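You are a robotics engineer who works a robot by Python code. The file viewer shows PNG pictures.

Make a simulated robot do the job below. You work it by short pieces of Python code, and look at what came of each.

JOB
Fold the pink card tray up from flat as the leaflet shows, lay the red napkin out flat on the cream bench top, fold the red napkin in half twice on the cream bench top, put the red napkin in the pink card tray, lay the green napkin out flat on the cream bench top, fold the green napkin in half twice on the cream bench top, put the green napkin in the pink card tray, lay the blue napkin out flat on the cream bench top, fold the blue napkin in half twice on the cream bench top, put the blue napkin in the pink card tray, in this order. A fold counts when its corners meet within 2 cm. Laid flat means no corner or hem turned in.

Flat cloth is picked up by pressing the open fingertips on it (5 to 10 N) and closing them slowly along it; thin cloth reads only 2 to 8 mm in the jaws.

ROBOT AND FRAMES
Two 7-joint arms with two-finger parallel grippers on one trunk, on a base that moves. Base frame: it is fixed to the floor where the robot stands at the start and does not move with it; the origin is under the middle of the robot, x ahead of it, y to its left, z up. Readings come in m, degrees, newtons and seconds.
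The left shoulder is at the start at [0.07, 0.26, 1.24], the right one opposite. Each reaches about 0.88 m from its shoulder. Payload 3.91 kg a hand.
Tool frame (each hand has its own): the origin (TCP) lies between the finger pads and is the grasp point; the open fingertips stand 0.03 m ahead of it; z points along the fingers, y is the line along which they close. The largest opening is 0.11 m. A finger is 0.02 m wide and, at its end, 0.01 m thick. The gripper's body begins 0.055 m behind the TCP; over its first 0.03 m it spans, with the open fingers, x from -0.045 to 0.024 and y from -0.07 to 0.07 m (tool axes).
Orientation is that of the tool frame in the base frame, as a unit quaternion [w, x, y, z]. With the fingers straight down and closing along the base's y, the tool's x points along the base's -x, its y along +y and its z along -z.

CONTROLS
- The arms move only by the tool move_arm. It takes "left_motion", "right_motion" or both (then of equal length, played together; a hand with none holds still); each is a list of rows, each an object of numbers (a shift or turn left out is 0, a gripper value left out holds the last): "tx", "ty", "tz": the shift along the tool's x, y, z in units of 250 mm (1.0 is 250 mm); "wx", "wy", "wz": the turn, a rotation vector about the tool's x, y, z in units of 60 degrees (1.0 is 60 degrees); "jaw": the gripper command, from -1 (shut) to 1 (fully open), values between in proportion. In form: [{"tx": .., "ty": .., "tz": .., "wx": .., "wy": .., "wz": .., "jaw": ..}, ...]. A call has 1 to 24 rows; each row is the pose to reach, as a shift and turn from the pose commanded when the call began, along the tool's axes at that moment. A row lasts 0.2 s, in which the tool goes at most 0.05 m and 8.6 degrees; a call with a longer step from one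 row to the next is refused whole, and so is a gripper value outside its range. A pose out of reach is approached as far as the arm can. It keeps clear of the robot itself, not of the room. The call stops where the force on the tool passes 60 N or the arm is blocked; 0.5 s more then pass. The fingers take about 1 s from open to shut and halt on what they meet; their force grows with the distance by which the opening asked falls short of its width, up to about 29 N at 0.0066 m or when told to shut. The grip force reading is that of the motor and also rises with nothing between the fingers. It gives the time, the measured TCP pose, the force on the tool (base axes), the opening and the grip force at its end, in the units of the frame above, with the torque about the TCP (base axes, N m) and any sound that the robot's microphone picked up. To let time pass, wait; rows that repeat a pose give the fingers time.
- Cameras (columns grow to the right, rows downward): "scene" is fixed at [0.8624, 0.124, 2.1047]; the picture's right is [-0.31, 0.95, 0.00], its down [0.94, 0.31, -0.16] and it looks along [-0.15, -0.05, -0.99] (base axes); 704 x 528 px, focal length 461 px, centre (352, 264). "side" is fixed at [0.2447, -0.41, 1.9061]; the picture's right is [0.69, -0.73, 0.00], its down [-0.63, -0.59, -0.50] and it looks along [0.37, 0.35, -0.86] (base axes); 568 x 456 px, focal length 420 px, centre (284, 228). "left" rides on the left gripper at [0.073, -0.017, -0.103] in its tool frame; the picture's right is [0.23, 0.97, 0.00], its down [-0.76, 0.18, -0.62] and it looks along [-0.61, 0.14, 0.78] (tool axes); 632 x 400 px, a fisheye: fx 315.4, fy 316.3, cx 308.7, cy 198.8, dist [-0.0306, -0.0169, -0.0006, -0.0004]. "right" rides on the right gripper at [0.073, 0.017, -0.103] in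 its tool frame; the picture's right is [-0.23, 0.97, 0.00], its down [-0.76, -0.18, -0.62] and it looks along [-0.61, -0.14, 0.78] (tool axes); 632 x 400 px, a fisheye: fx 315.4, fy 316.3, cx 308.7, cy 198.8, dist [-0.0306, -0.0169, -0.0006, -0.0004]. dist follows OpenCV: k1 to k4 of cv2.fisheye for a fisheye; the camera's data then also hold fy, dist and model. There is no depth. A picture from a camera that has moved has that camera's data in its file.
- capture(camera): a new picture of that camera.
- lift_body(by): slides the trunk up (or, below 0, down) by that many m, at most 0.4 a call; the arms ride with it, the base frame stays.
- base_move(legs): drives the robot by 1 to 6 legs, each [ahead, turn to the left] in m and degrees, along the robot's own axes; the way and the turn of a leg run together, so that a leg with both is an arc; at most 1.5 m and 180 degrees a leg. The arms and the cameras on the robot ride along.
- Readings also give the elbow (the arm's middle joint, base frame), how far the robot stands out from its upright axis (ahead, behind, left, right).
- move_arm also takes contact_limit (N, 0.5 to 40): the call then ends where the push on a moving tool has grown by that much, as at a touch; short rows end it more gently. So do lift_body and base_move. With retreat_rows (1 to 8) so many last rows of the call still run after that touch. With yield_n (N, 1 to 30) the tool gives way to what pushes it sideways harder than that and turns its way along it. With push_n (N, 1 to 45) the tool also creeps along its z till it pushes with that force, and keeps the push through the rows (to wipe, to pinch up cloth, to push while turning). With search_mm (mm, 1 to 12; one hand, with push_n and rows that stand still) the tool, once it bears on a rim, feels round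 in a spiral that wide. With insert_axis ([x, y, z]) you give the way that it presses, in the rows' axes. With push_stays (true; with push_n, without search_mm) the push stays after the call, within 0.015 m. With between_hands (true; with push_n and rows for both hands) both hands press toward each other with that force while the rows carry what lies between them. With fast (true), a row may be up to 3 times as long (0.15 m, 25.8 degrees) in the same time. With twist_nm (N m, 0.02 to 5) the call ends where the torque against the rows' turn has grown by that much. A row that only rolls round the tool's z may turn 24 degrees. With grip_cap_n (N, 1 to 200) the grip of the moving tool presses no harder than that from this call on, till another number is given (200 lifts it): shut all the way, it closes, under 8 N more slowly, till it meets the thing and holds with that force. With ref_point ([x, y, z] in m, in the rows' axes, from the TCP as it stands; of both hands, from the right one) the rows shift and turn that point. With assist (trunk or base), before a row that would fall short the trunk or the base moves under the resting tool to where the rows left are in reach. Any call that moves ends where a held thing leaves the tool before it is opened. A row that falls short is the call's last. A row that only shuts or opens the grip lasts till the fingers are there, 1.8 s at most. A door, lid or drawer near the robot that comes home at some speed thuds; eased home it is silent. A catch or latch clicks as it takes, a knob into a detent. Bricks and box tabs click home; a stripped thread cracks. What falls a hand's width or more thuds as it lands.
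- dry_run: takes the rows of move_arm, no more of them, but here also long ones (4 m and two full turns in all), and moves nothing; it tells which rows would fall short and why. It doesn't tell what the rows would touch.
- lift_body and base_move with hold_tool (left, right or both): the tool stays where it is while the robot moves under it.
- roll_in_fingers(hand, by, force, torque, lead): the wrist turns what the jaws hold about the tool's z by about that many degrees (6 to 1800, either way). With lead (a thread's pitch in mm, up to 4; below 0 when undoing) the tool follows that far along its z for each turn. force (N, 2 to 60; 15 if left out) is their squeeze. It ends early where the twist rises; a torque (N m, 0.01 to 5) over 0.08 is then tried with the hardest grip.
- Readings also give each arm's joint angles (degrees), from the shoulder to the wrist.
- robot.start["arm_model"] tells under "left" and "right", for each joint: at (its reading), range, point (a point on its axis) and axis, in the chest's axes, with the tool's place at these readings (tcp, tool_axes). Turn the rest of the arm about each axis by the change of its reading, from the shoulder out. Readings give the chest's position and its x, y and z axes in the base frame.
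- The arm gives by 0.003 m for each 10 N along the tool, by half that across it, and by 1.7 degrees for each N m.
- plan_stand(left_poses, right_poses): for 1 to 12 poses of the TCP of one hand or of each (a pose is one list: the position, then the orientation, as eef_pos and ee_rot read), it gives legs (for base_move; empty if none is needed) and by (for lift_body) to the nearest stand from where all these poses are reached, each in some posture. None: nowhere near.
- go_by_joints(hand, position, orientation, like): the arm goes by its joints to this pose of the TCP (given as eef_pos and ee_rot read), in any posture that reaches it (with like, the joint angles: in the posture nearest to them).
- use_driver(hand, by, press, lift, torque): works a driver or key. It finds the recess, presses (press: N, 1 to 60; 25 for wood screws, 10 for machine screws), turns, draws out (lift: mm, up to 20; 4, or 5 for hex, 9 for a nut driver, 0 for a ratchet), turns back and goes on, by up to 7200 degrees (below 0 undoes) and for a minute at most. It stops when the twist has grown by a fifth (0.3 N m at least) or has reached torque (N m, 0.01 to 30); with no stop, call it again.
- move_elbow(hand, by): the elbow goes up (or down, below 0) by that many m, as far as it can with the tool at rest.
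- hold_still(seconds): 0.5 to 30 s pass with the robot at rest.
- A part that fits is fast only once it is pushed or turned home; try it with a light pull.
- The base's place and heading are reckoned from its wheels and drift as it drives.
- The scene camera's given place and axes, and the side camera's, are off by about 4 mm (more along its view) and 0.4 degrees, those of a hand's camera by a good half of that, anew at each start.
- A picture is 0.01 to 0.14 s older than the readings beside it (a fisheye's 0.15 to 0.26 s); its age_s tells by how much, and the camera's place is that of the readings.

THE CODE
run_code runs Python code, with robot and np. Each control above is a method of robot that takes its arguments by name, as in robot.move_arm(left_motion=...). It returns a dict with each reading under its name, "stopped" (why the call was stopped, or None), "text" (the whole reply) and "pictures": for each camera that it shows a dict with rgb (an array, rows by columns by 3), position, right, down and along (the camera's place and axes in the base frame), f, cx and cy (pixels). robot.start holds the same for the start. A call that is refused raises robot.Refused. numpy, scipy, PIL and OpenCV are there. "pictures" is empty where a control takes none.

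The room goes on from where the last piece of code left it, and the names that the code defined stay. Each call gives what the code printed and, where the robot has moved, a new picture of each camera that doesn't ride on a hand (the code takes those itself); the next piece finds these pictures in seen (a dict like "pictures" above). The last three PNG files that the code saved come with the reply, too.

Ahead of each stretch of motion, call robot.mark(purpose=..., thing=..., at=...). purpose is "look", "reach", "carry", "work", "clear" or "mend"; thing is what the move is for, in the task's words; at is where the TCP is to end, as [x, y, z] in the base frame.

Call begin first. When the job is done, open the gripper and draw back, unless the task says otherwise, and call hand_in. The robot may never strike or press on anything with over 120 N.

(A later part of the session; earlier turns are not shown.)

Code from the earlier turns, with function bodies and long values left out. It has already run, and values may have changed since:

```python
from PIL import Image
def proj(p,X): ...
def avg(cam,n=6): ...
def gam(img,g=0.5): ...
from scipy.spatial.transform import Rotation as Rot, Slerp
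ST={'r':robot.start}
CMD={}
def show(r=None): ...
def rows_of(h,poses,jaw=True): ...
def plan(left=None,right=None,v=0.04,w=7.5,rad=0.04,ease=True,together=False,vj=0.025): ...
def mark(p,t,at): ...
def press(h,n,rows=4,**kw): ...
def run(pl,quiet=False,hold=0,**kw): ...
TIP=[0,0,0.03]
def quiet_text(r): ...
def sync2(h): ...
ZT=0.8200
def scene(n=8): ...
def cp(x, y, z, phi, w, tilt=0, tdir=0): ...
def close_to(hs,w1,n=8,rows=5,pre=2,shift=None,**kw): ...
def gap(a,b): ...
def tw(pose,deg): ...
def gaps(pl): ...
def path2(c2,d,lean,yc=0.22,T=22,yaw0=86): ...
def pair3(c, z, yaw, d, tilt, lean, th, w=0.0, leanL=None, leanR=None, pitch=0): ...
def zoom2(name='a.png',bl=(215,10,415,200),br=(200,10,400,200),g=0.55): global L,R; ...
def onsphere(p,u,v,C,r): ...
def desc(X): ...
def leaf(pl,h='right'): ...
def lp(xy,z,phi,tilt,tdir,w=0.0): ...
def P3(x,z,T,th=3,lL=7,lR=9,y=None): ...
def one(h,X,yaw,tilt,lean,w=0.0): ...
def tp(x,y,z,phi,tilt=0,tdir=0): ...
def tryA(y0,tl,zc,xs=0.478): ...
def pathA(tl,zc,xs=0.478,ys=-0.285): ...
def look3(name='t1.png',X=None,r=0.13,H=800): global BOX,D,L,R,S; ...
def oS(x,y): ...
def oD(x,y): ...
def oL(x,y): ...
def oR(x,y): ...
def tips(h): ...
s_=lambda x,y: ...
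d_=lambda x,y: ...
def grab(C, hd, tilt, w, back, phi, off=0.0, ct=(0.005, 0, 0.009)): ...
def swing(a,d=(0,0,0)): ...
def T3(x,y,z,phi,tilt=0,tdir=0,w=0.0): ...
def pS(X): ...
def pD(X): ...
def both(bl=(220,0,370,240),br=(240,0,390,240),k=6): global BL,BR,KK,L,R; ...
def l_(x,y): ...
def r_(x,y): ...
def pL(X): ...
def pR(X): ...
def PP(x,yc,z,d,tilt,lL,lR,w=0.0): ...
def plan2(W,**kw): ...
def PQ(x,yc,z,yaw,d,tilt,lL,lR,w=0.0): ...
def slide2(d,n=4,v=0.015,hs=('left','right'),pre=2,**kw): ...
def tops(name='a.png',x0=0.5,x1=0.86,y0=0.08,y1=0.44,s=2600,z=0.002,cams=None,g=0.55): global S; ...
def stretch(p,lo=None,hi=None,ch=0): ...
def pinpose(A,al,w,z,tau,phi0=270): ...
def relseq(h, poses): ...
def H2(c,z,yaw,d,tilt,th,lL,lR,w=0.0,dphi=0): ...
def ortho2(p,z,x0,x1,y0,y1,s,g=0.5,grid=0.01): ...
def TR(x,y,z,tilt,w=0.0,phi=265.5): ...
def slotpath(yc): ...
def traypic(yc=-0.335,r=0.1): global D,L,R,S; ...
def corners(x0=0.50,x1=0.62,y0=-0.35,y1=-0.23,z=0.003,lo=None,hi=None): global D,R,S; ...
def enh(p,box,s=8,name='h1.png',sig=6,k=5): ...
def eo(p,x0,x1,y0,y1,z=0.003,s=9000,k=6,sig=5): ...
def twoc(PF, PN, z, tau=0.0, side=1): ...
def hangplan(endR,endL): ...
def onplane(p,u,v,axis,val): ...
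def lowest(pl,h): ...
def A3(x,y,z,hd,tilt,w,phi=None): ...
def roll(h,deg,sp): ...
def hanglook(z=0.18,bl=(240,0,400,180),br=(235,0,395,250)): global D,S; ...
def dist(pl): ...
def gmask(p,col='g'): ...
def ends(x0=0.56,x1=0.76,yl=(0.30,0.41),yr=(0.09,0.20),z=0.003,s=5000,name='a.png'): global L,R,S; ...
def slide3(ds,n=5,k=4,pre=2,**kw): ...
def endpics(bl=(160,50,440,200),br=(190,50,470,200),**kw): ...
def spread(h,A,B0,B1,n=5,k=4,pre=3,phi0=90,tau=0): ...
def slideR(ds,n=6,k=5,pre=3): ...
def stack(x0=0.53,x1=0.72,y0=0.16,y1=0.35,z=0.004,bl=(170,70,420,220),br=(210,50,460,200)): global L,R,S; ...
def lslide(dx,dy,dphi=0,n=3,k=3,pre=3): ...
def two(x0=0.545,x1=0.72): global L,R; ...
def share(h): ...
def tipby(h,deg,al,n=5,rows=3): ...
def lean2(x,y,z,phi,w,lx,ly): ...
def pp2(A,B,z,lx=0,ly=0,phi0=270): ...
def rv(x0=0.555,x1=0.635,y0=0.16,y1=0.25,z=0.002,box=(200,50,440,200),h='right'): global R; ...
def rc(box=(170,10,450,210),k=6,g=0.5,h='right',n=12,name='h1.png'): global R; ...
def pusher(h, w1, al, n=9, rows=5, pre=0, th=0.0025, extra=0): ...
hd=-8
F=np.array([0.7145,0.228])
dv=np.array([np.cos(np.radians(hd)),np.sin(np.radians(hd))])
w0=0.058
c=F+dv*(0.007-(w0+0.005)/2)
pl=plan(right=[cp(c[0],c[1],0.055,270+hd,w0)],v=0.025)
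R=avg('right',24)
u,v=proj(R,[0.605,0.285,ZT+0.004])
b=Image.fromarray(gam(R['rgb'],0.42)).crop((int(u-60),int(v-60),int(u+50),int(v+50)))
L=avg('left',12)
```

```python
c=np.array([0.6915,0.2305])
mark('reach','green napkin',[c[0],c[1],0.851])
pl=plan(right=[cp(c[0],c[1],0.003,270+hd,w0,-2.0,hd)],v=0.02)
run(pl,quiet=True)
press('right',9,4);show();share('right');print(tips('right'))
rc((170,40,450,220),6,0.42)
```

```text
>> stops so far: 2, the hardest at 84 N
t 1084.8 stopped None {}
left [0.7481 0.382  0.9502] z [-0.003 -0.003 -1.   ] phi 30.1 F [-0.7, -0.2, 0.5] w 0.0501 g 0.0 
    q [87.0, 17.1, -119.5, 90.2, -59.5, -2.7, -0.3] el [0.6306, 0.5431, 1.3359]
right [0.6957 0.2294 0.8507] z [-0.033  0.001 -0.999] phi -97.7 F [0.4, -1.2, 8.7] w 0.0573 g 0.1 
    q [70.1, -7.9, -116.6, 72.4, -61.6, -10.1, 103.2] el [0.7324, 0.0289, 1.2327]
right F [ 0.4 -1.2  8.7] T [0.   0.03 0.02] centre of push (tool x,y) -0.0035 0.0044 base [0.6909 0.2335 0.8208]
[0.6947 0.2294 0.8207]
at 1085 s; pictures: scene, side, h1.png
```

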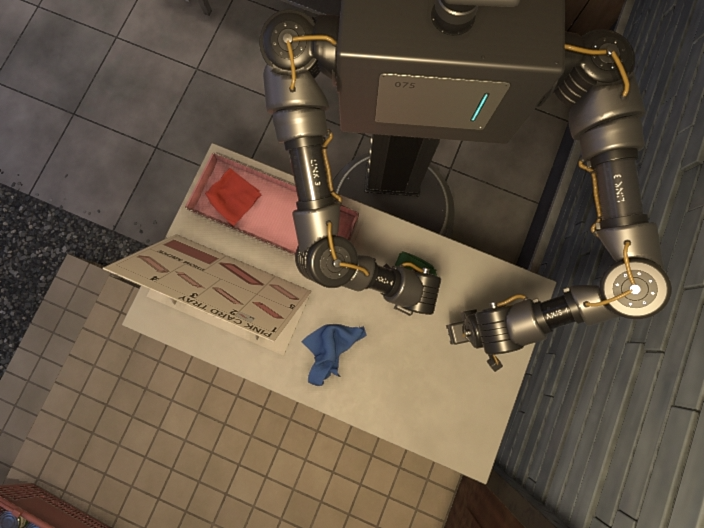

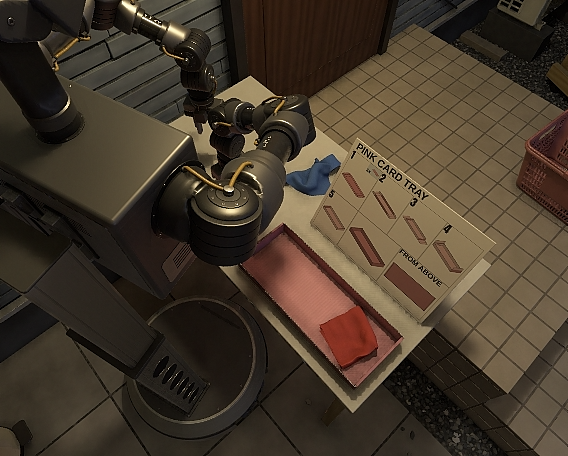

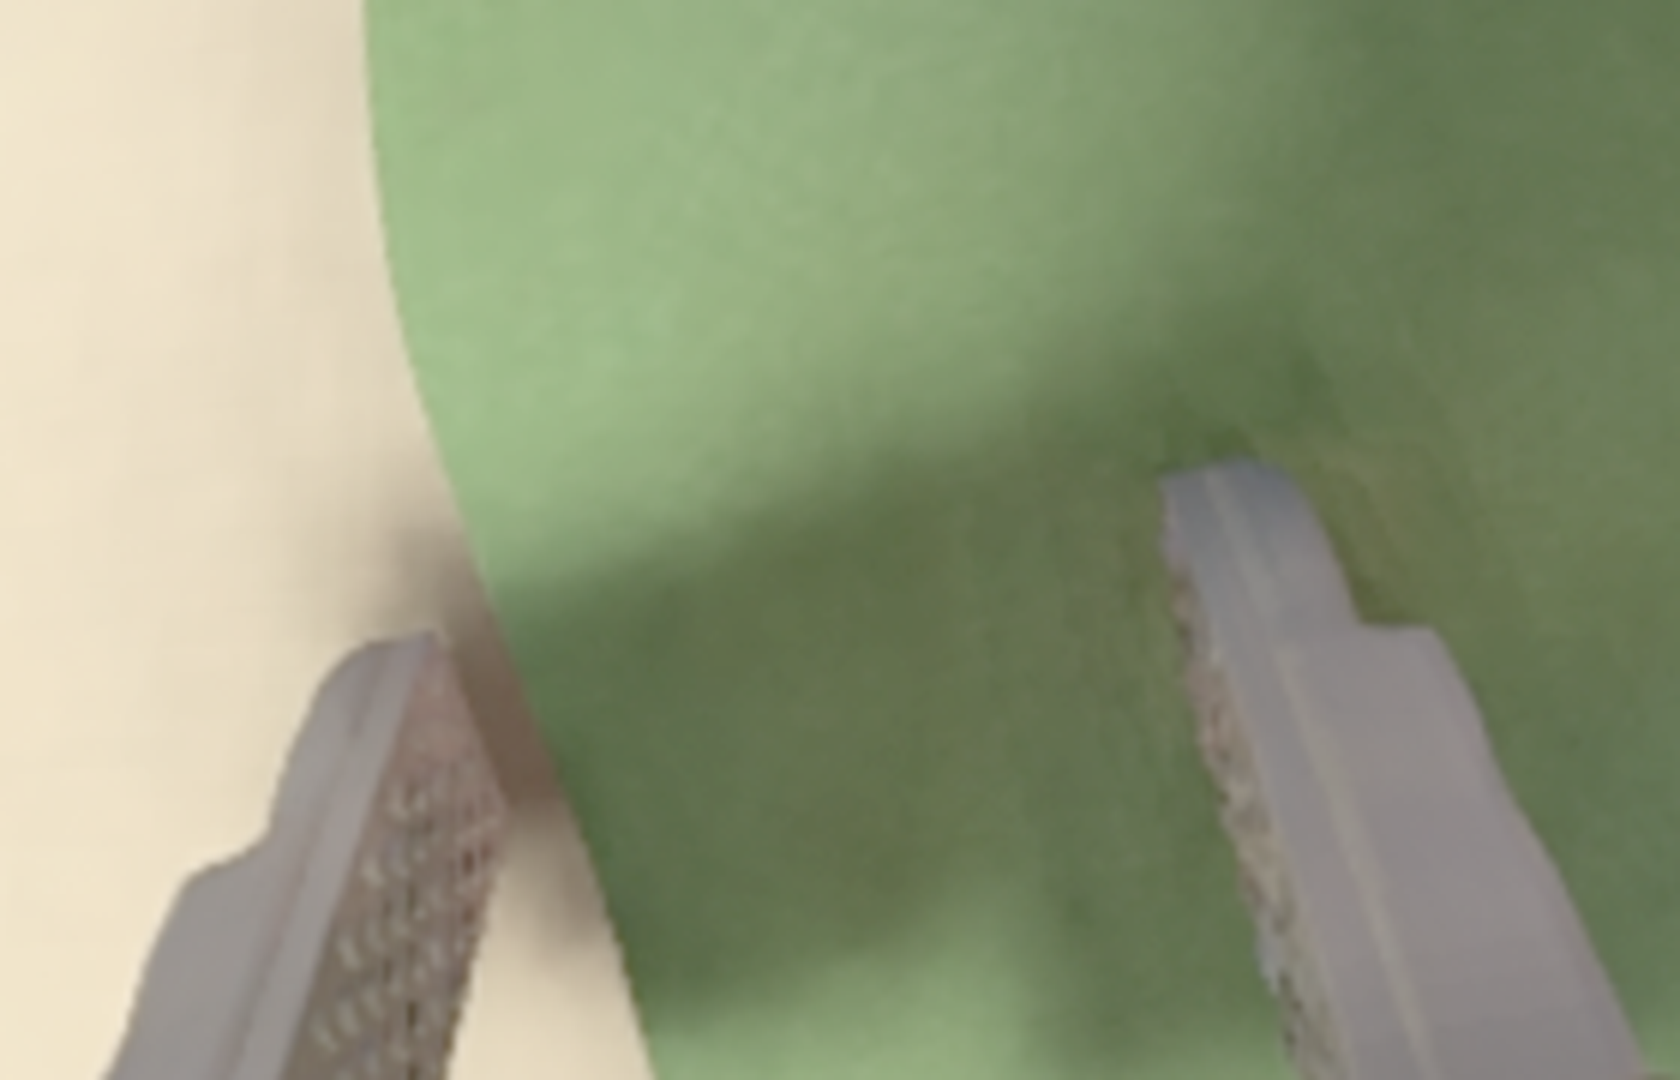

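```python
mark('work','green napkin',[0.68,0.2315,0.851])
pusher('right',0.034,hd,9,5)
show();share('right');print(tips('right'))
rc((170,40,450,220),6,0.42)
L=avg('left',12);b=Image.fromarray(gam(L['rgb'],0.45)).crop((250,140,400,260));b.resize((1200,960),Image.LANCZOS).save('a.png')
```

```text
t 1086.2 stopped None {}
left [0.7484 0.3819 0.9503] z [-0.003 -0.003 -1.   ] phi 30.1 F [-0.2, 1.0, 0.2] w 0.0501 g 0.2 
    q [87.0, 17.1, -119.5, 90.2, -59.6, -2.7, -0.3] el [0.6306, 0.5431, 1.3359]
right [0.6841 0.2306 0.8525] z [-0.047  0.002 -0.999] phi -97.8 F [2.3, -1.2, 8.6] w 0.0323 g 0.1 
    q [69.6, -8.1, -116.1, 73.3, -62.1, -10.3, 104.1] el [0.7253, 0.0264, 1.2235]
right F [ 2.3 -1.2  8.6] T [-0.02  0.04  0.04] centre of push (tool x,y) -0.0 0.0113 base [0.6716 0.2322 0.8231]
[0.6827 0.2307 0.8225]
at 1086 s; pictures: scene, side, h1.png, a.png
```

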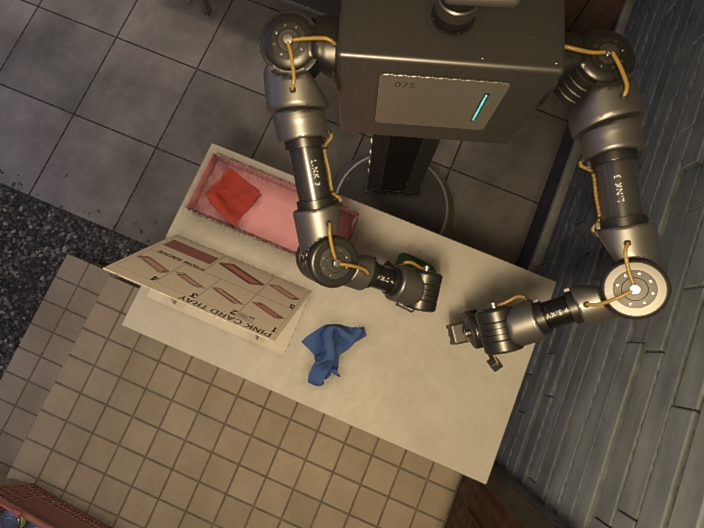

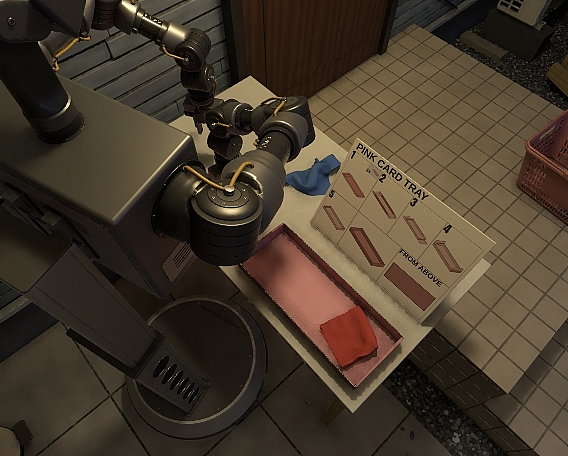

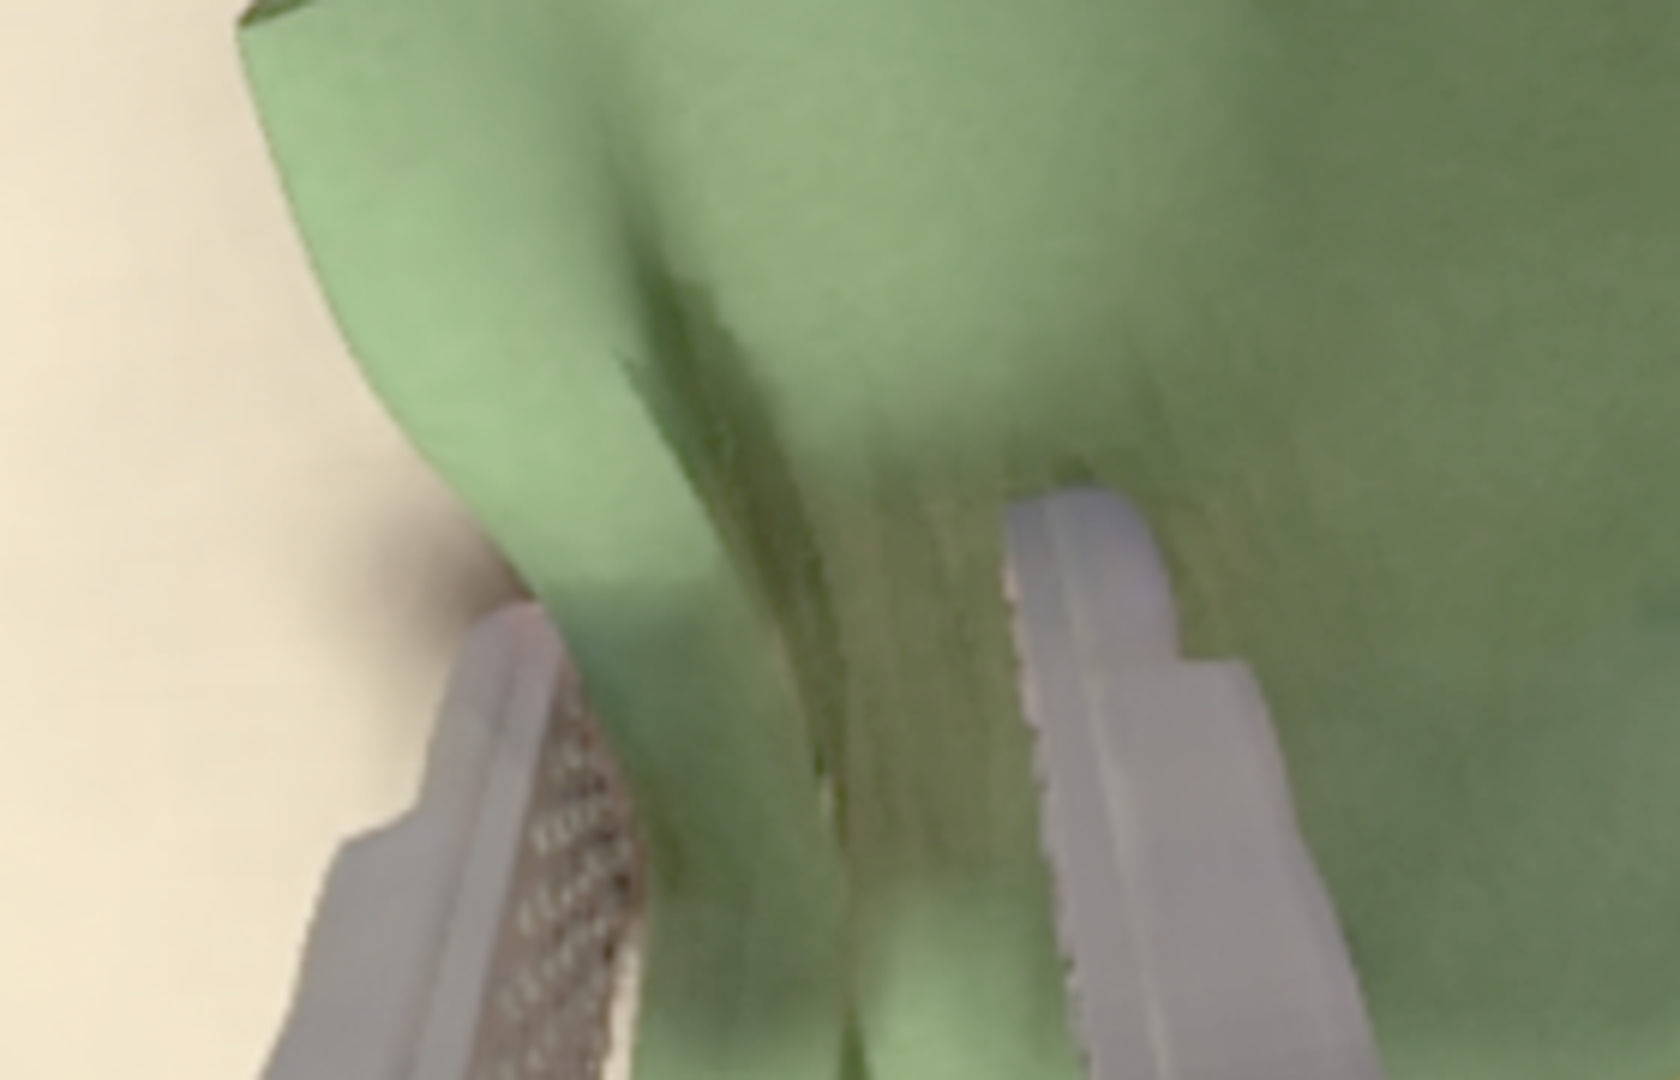

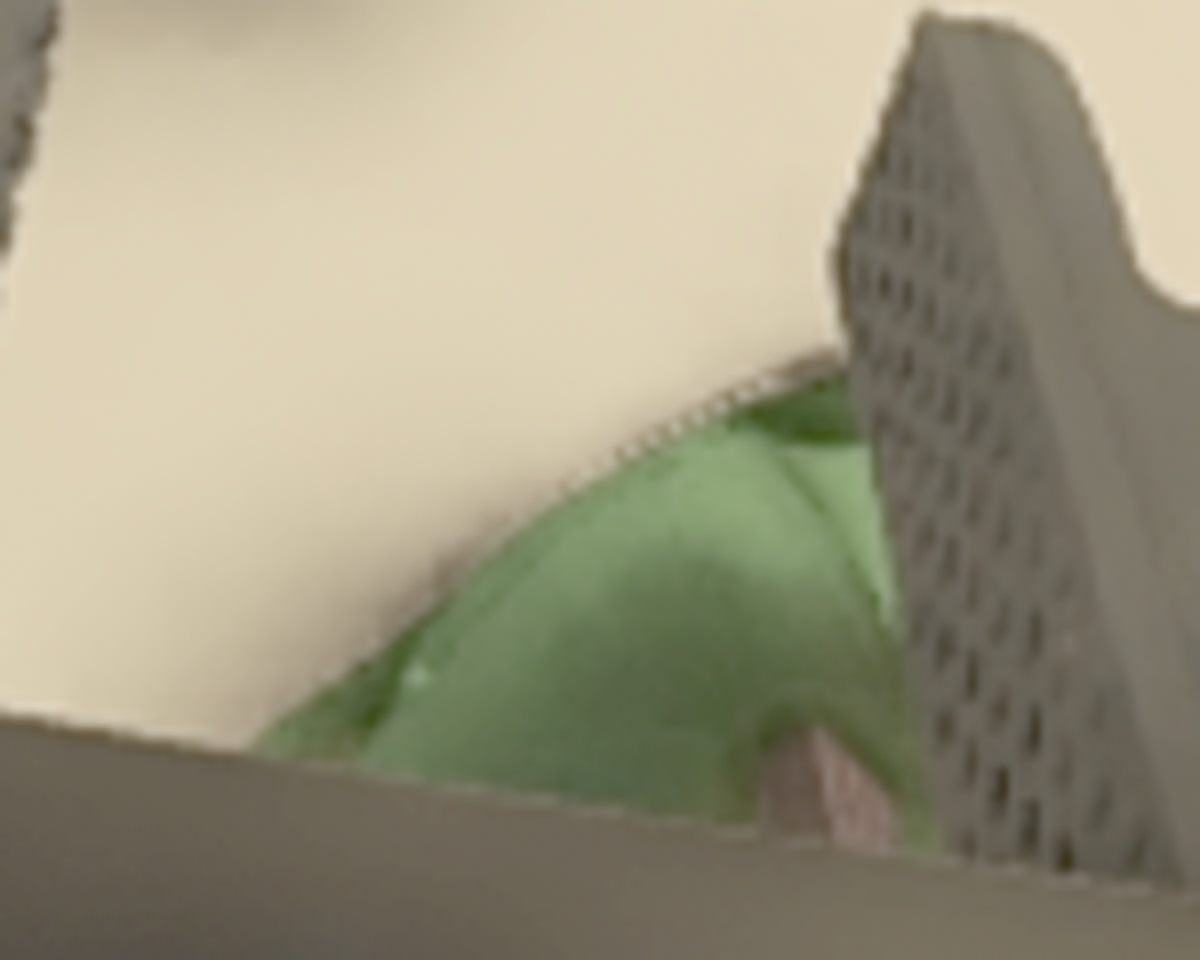

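```python
def pusher2(h,w1,al,deg,n=9,rows=4,pre=0):
    p,Rr,w0=CMD[h];d=np.array([np.cos(np.radians(al)),np.sin(np.radians(al)),0]);t=p+Rr.apply(TIP);seq=[(p,Rr,w0)]*pre
    for i in range(rows):
        w=w0+(w1-w0)*(i+1)/rows;a=np.radians(deg)*min(1,(i+1)/rows*1.5)
        R2=Rot.from_rotvec(np.cross([0,0,1],d)*a)*Rr;seq.append((t+d*(w-w0)/2-R2.apply(TIP),R2,w))
    r=robot.move_arm(**{h+'_motion':rows_of(h,seq)},push_n=n);ST['r']=r;CMD[h][2]=w1;sync2(h)
    if quiet_text(r): print(quiet_text(r))
pusher2('right',0.019,hd,2.2,9,4)
show();share('right');print(tips('right'))
rc((170,10,450,220),6,0.42)
L=avg('left',12);b=Image.fromarray(gam(L['rgb'],0.45)).crop((250,140,400,260));b.resize((1200,960),Image.LANCZOS).save('a.png')
```

```text
['stopped in row 4 (right hand): the held thing left the tool; the commanded pose is now the measured one']
t 1087.7 stopped stopped in row 4 (right hand): the held thing left the tool; the commanded pose is now the measured one {}
left [0.7483 0.3823 0.9502] z [-0.003 -0.003 -1.   ] phi 30.1 F [-0.4, 0.0, 0.4] w 0.0501 g 0.1 
    q [87.1, 17.1, -119.5, 90.2, -59.6, -2.7, -0.3] el [0.6302, 0.5454, 1.336]
right [0.6805 0.2328 0.8523] z [-0.077  0.007 -0.997] phi -97.9 F [0.0, -0.4, 0.6] w 0.0196 g 1.5 
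    q [69.3, -7.8, -115.4, 73.4, -62.2, -9.2, 103.8] el [0.7303, 0.0247, 1.2264]
right F [ 0.  -0.4  0.6] T [ 0.02 -0.01  0.02] centre of push (tool x,y) -0.0525 -0.0116 base [0.6969 0.2834 0.8213]
[0.6782 0.233  0.8224]
at 1088 s; pictures: scene, side, h1.png, a.png
```

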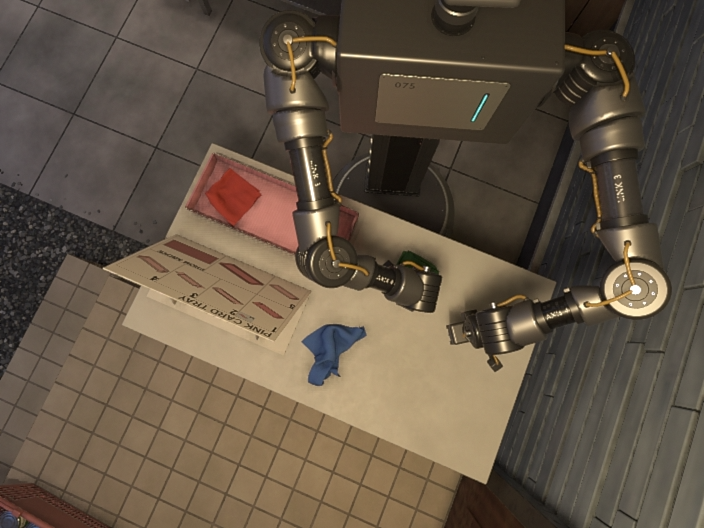

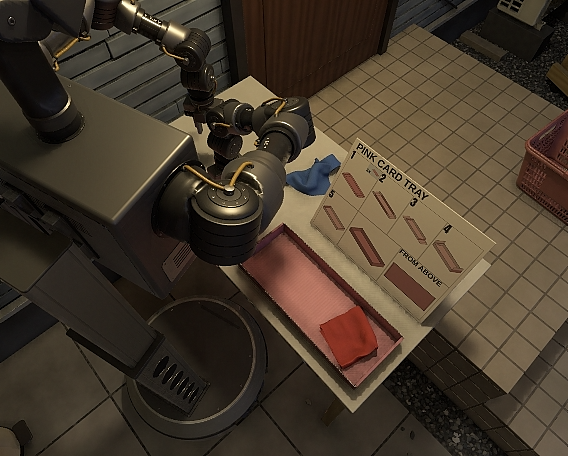

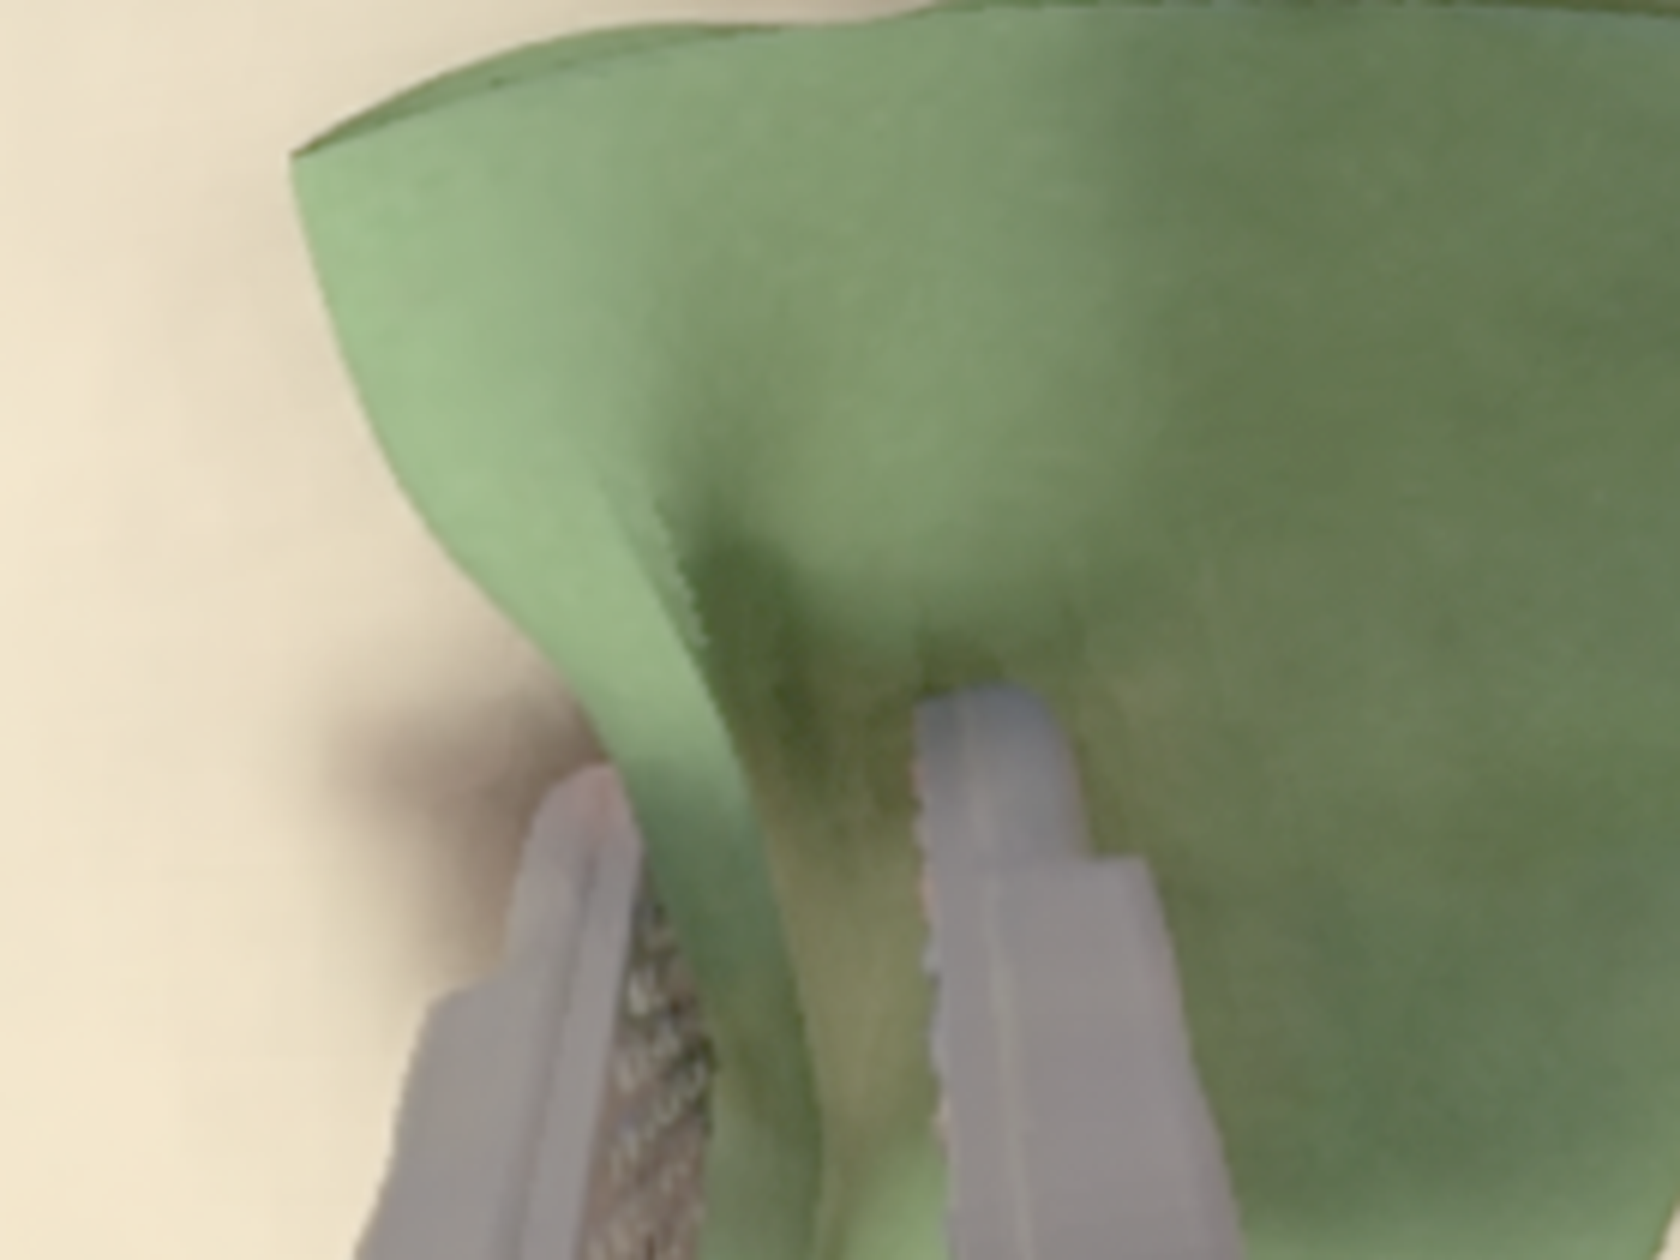

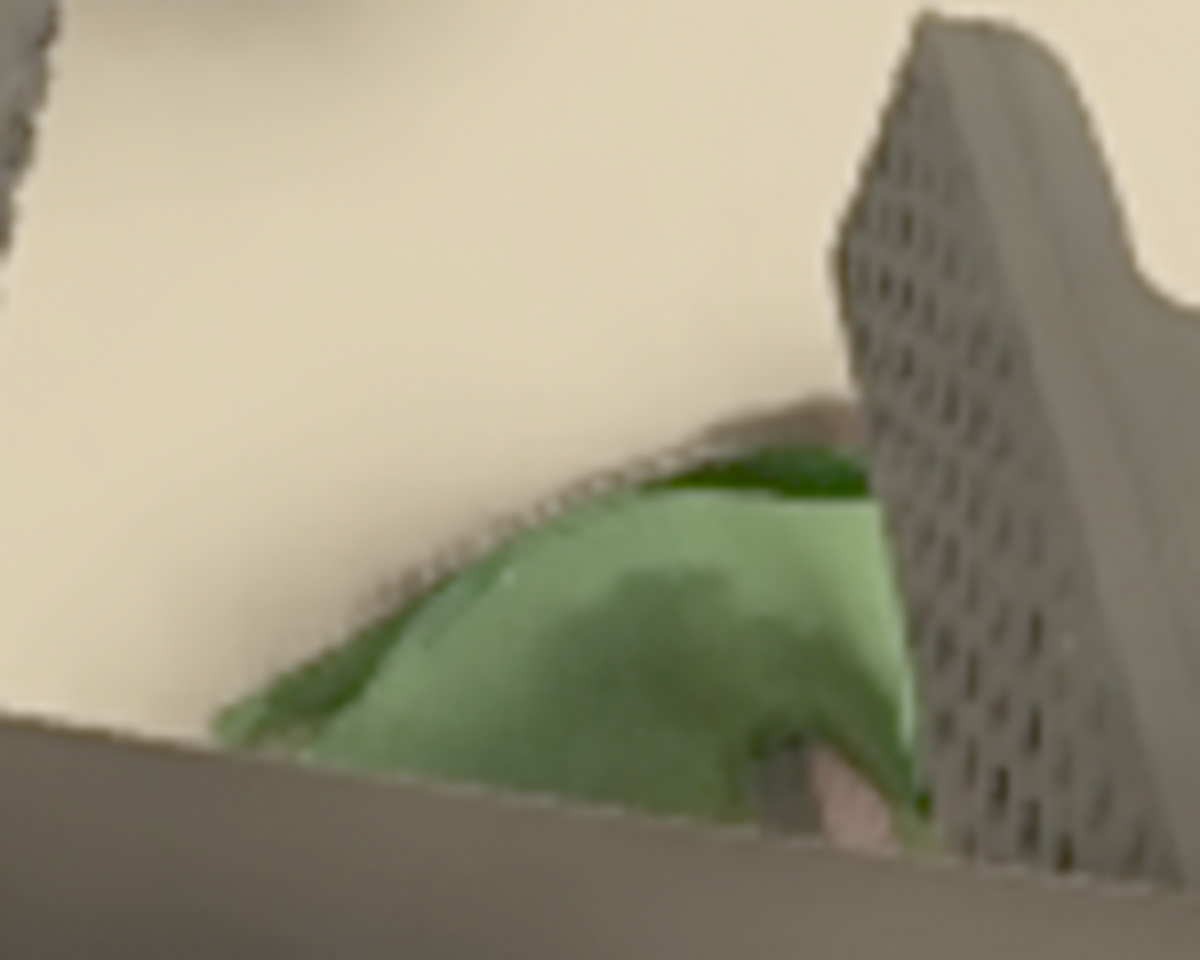

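```python
R=avg('right',16);Image.fromarray(gam(R['rgb'],0.45)).crop((150,0,632,300)).resize((1928,1200),Image.LANCZOS).save('h1.png')
S=scene(8)
ims=[ortho2(p,0.004,0.55,0.75,0.15,0.33,960/0.18,0.48,0.01) for p in (S,R)]
im=Image.new('RGB',(sum(i.width for i in ims),ims[0].height))
for k,i in enumerate(ims): im.paste(i,(k*ims[0].width,0))
im.save('a.png')
```

```text
at 1088 s; pictures: h1.png, a.png
```

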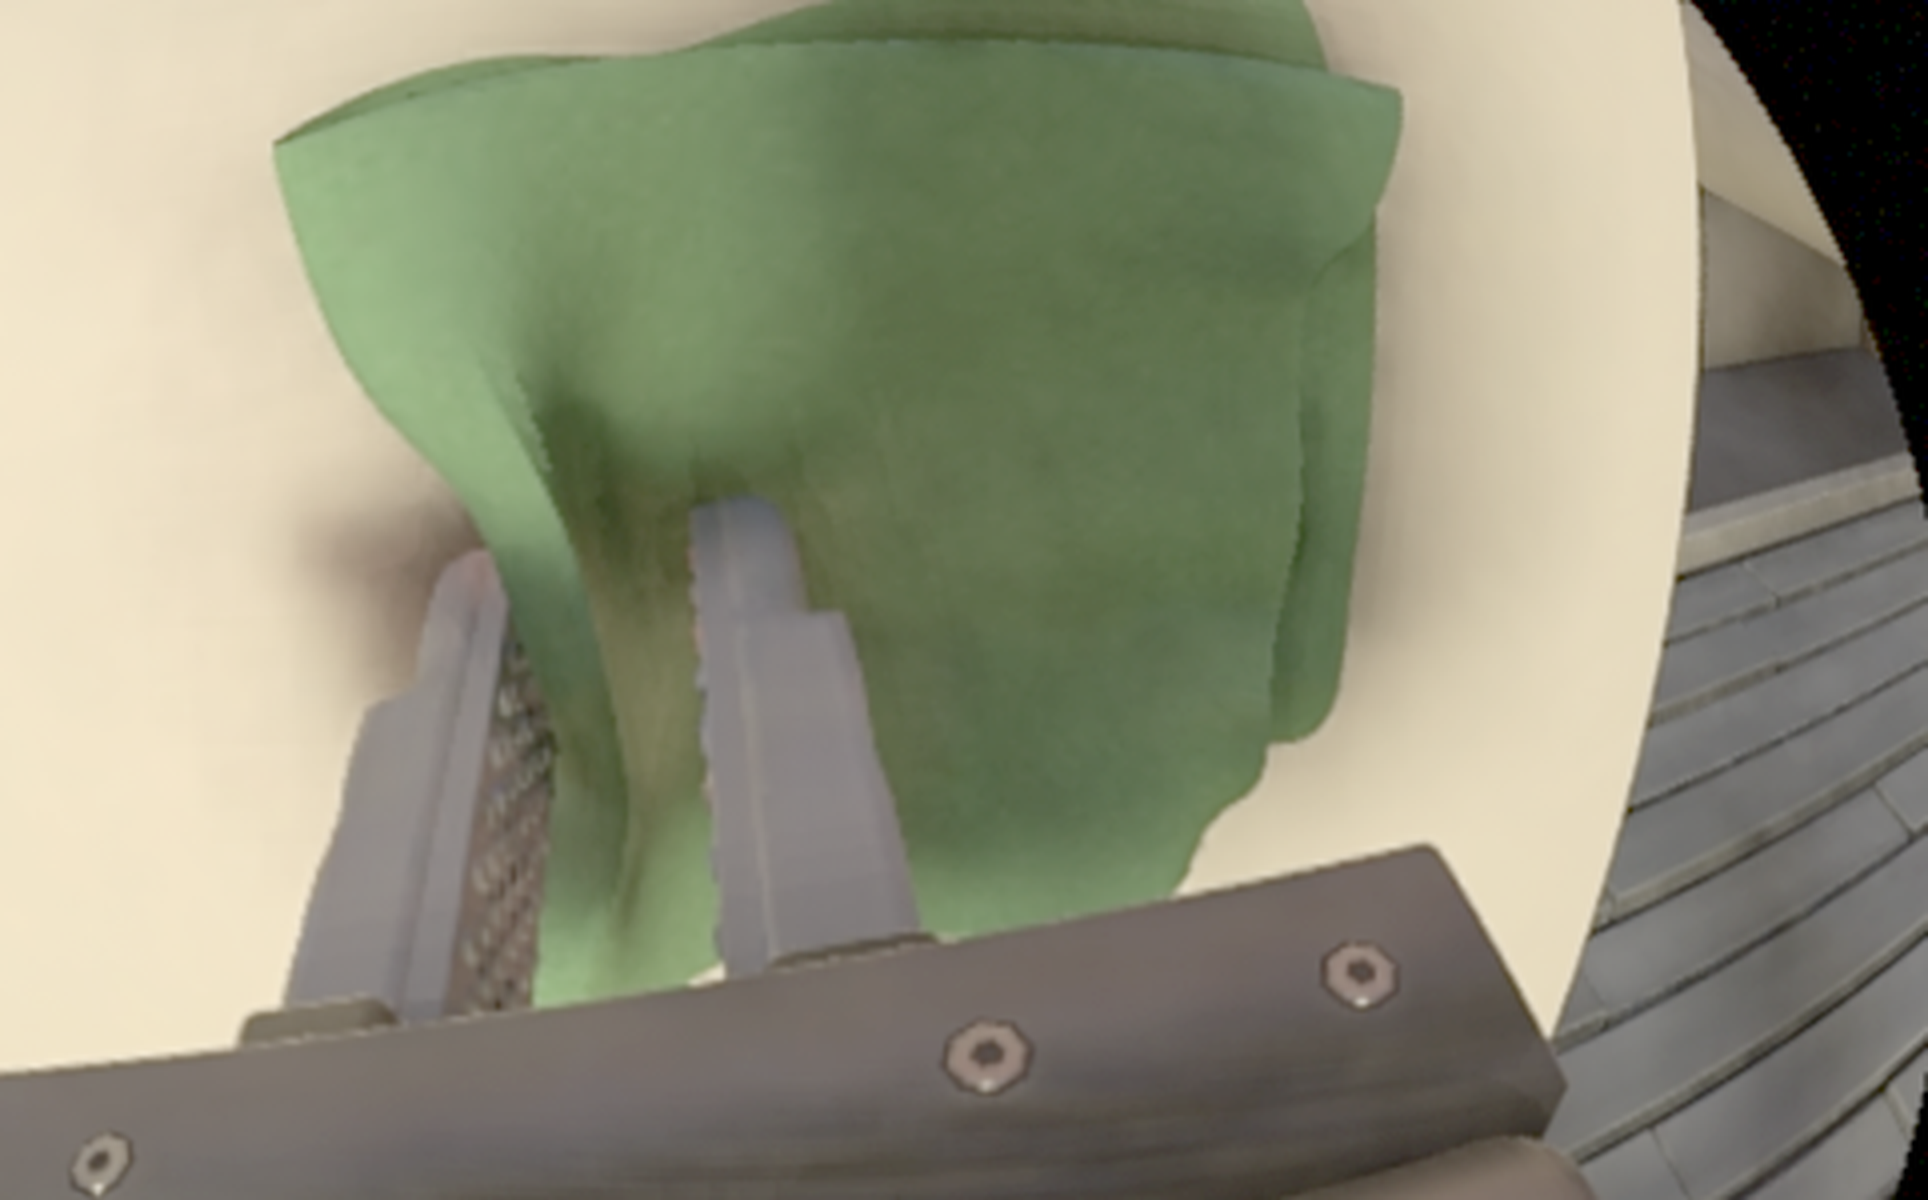

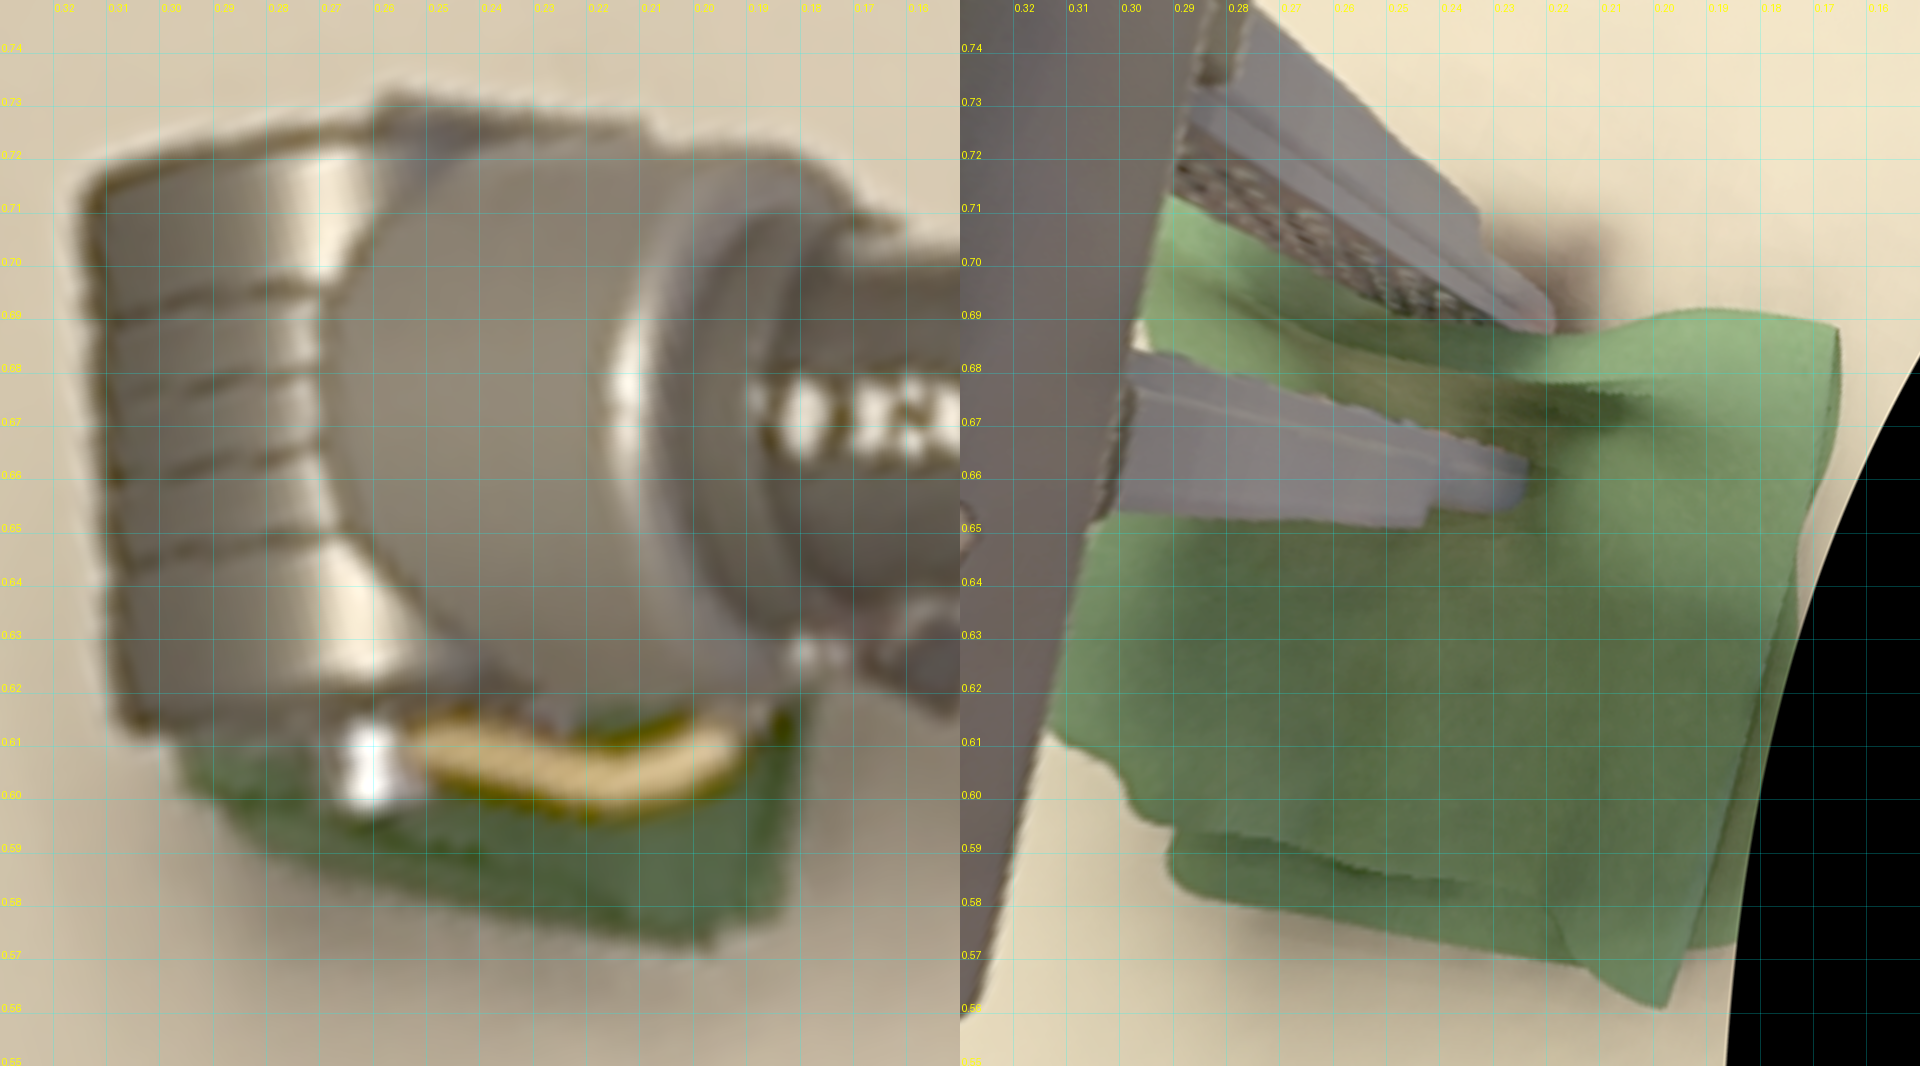

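```python
CMD['right'][2]=0.019
close_to('right',0.0,7,4,pre=3)
show();share('right');print(tips('right'))
R=avg('right',12);Image.fromarray(gam(R['rgb'],0.45)).crop((150,0,632,300)).resize((1446,900),Image.LANCZOS).save('h1.png')
L=avg('left',12);b=Image.fromarray(gam(L['rgb'],0.45)).crop((250,140,400,260));b.resize((1200,960),Image.LANCZOS).save('a.png')
```

```text
t 1094.5 stopped None {}
left [0.7493 0.3807 0.9507] z [-0.003 -0.003 -1.   ] phi 30.1 F [0.8, -0.7, -0.8] w 0.0501 g 0.1 
    q [87.0, 17.1, -119.5, 90.2, -59.6, -2.7, -0.3] el [0.633, 0.5433, 1.3357]
right [0.6807 0.2329 0.8522] z [-0.083  0.007 -0.997] phi -97.9 F [-0.2, 0.7, 5.2] w 0.0036 g 8.6 
    q [69.2, -7.7, -115.1, 72.9, -62.2, -8.8, 103.2] el [0.7266, 0.0264, 1.2251]
right F [-0.2  0.7  5.2] T [ 0.02 -0.01  0.04] centre of push (tool x,y) 0.0003 -0.0056 base [0.6837 0.232  0.8218]
[0.6782 0.2331 0.8223]
at 1095 s; pictures: scene, side, h1.png, a.png
```

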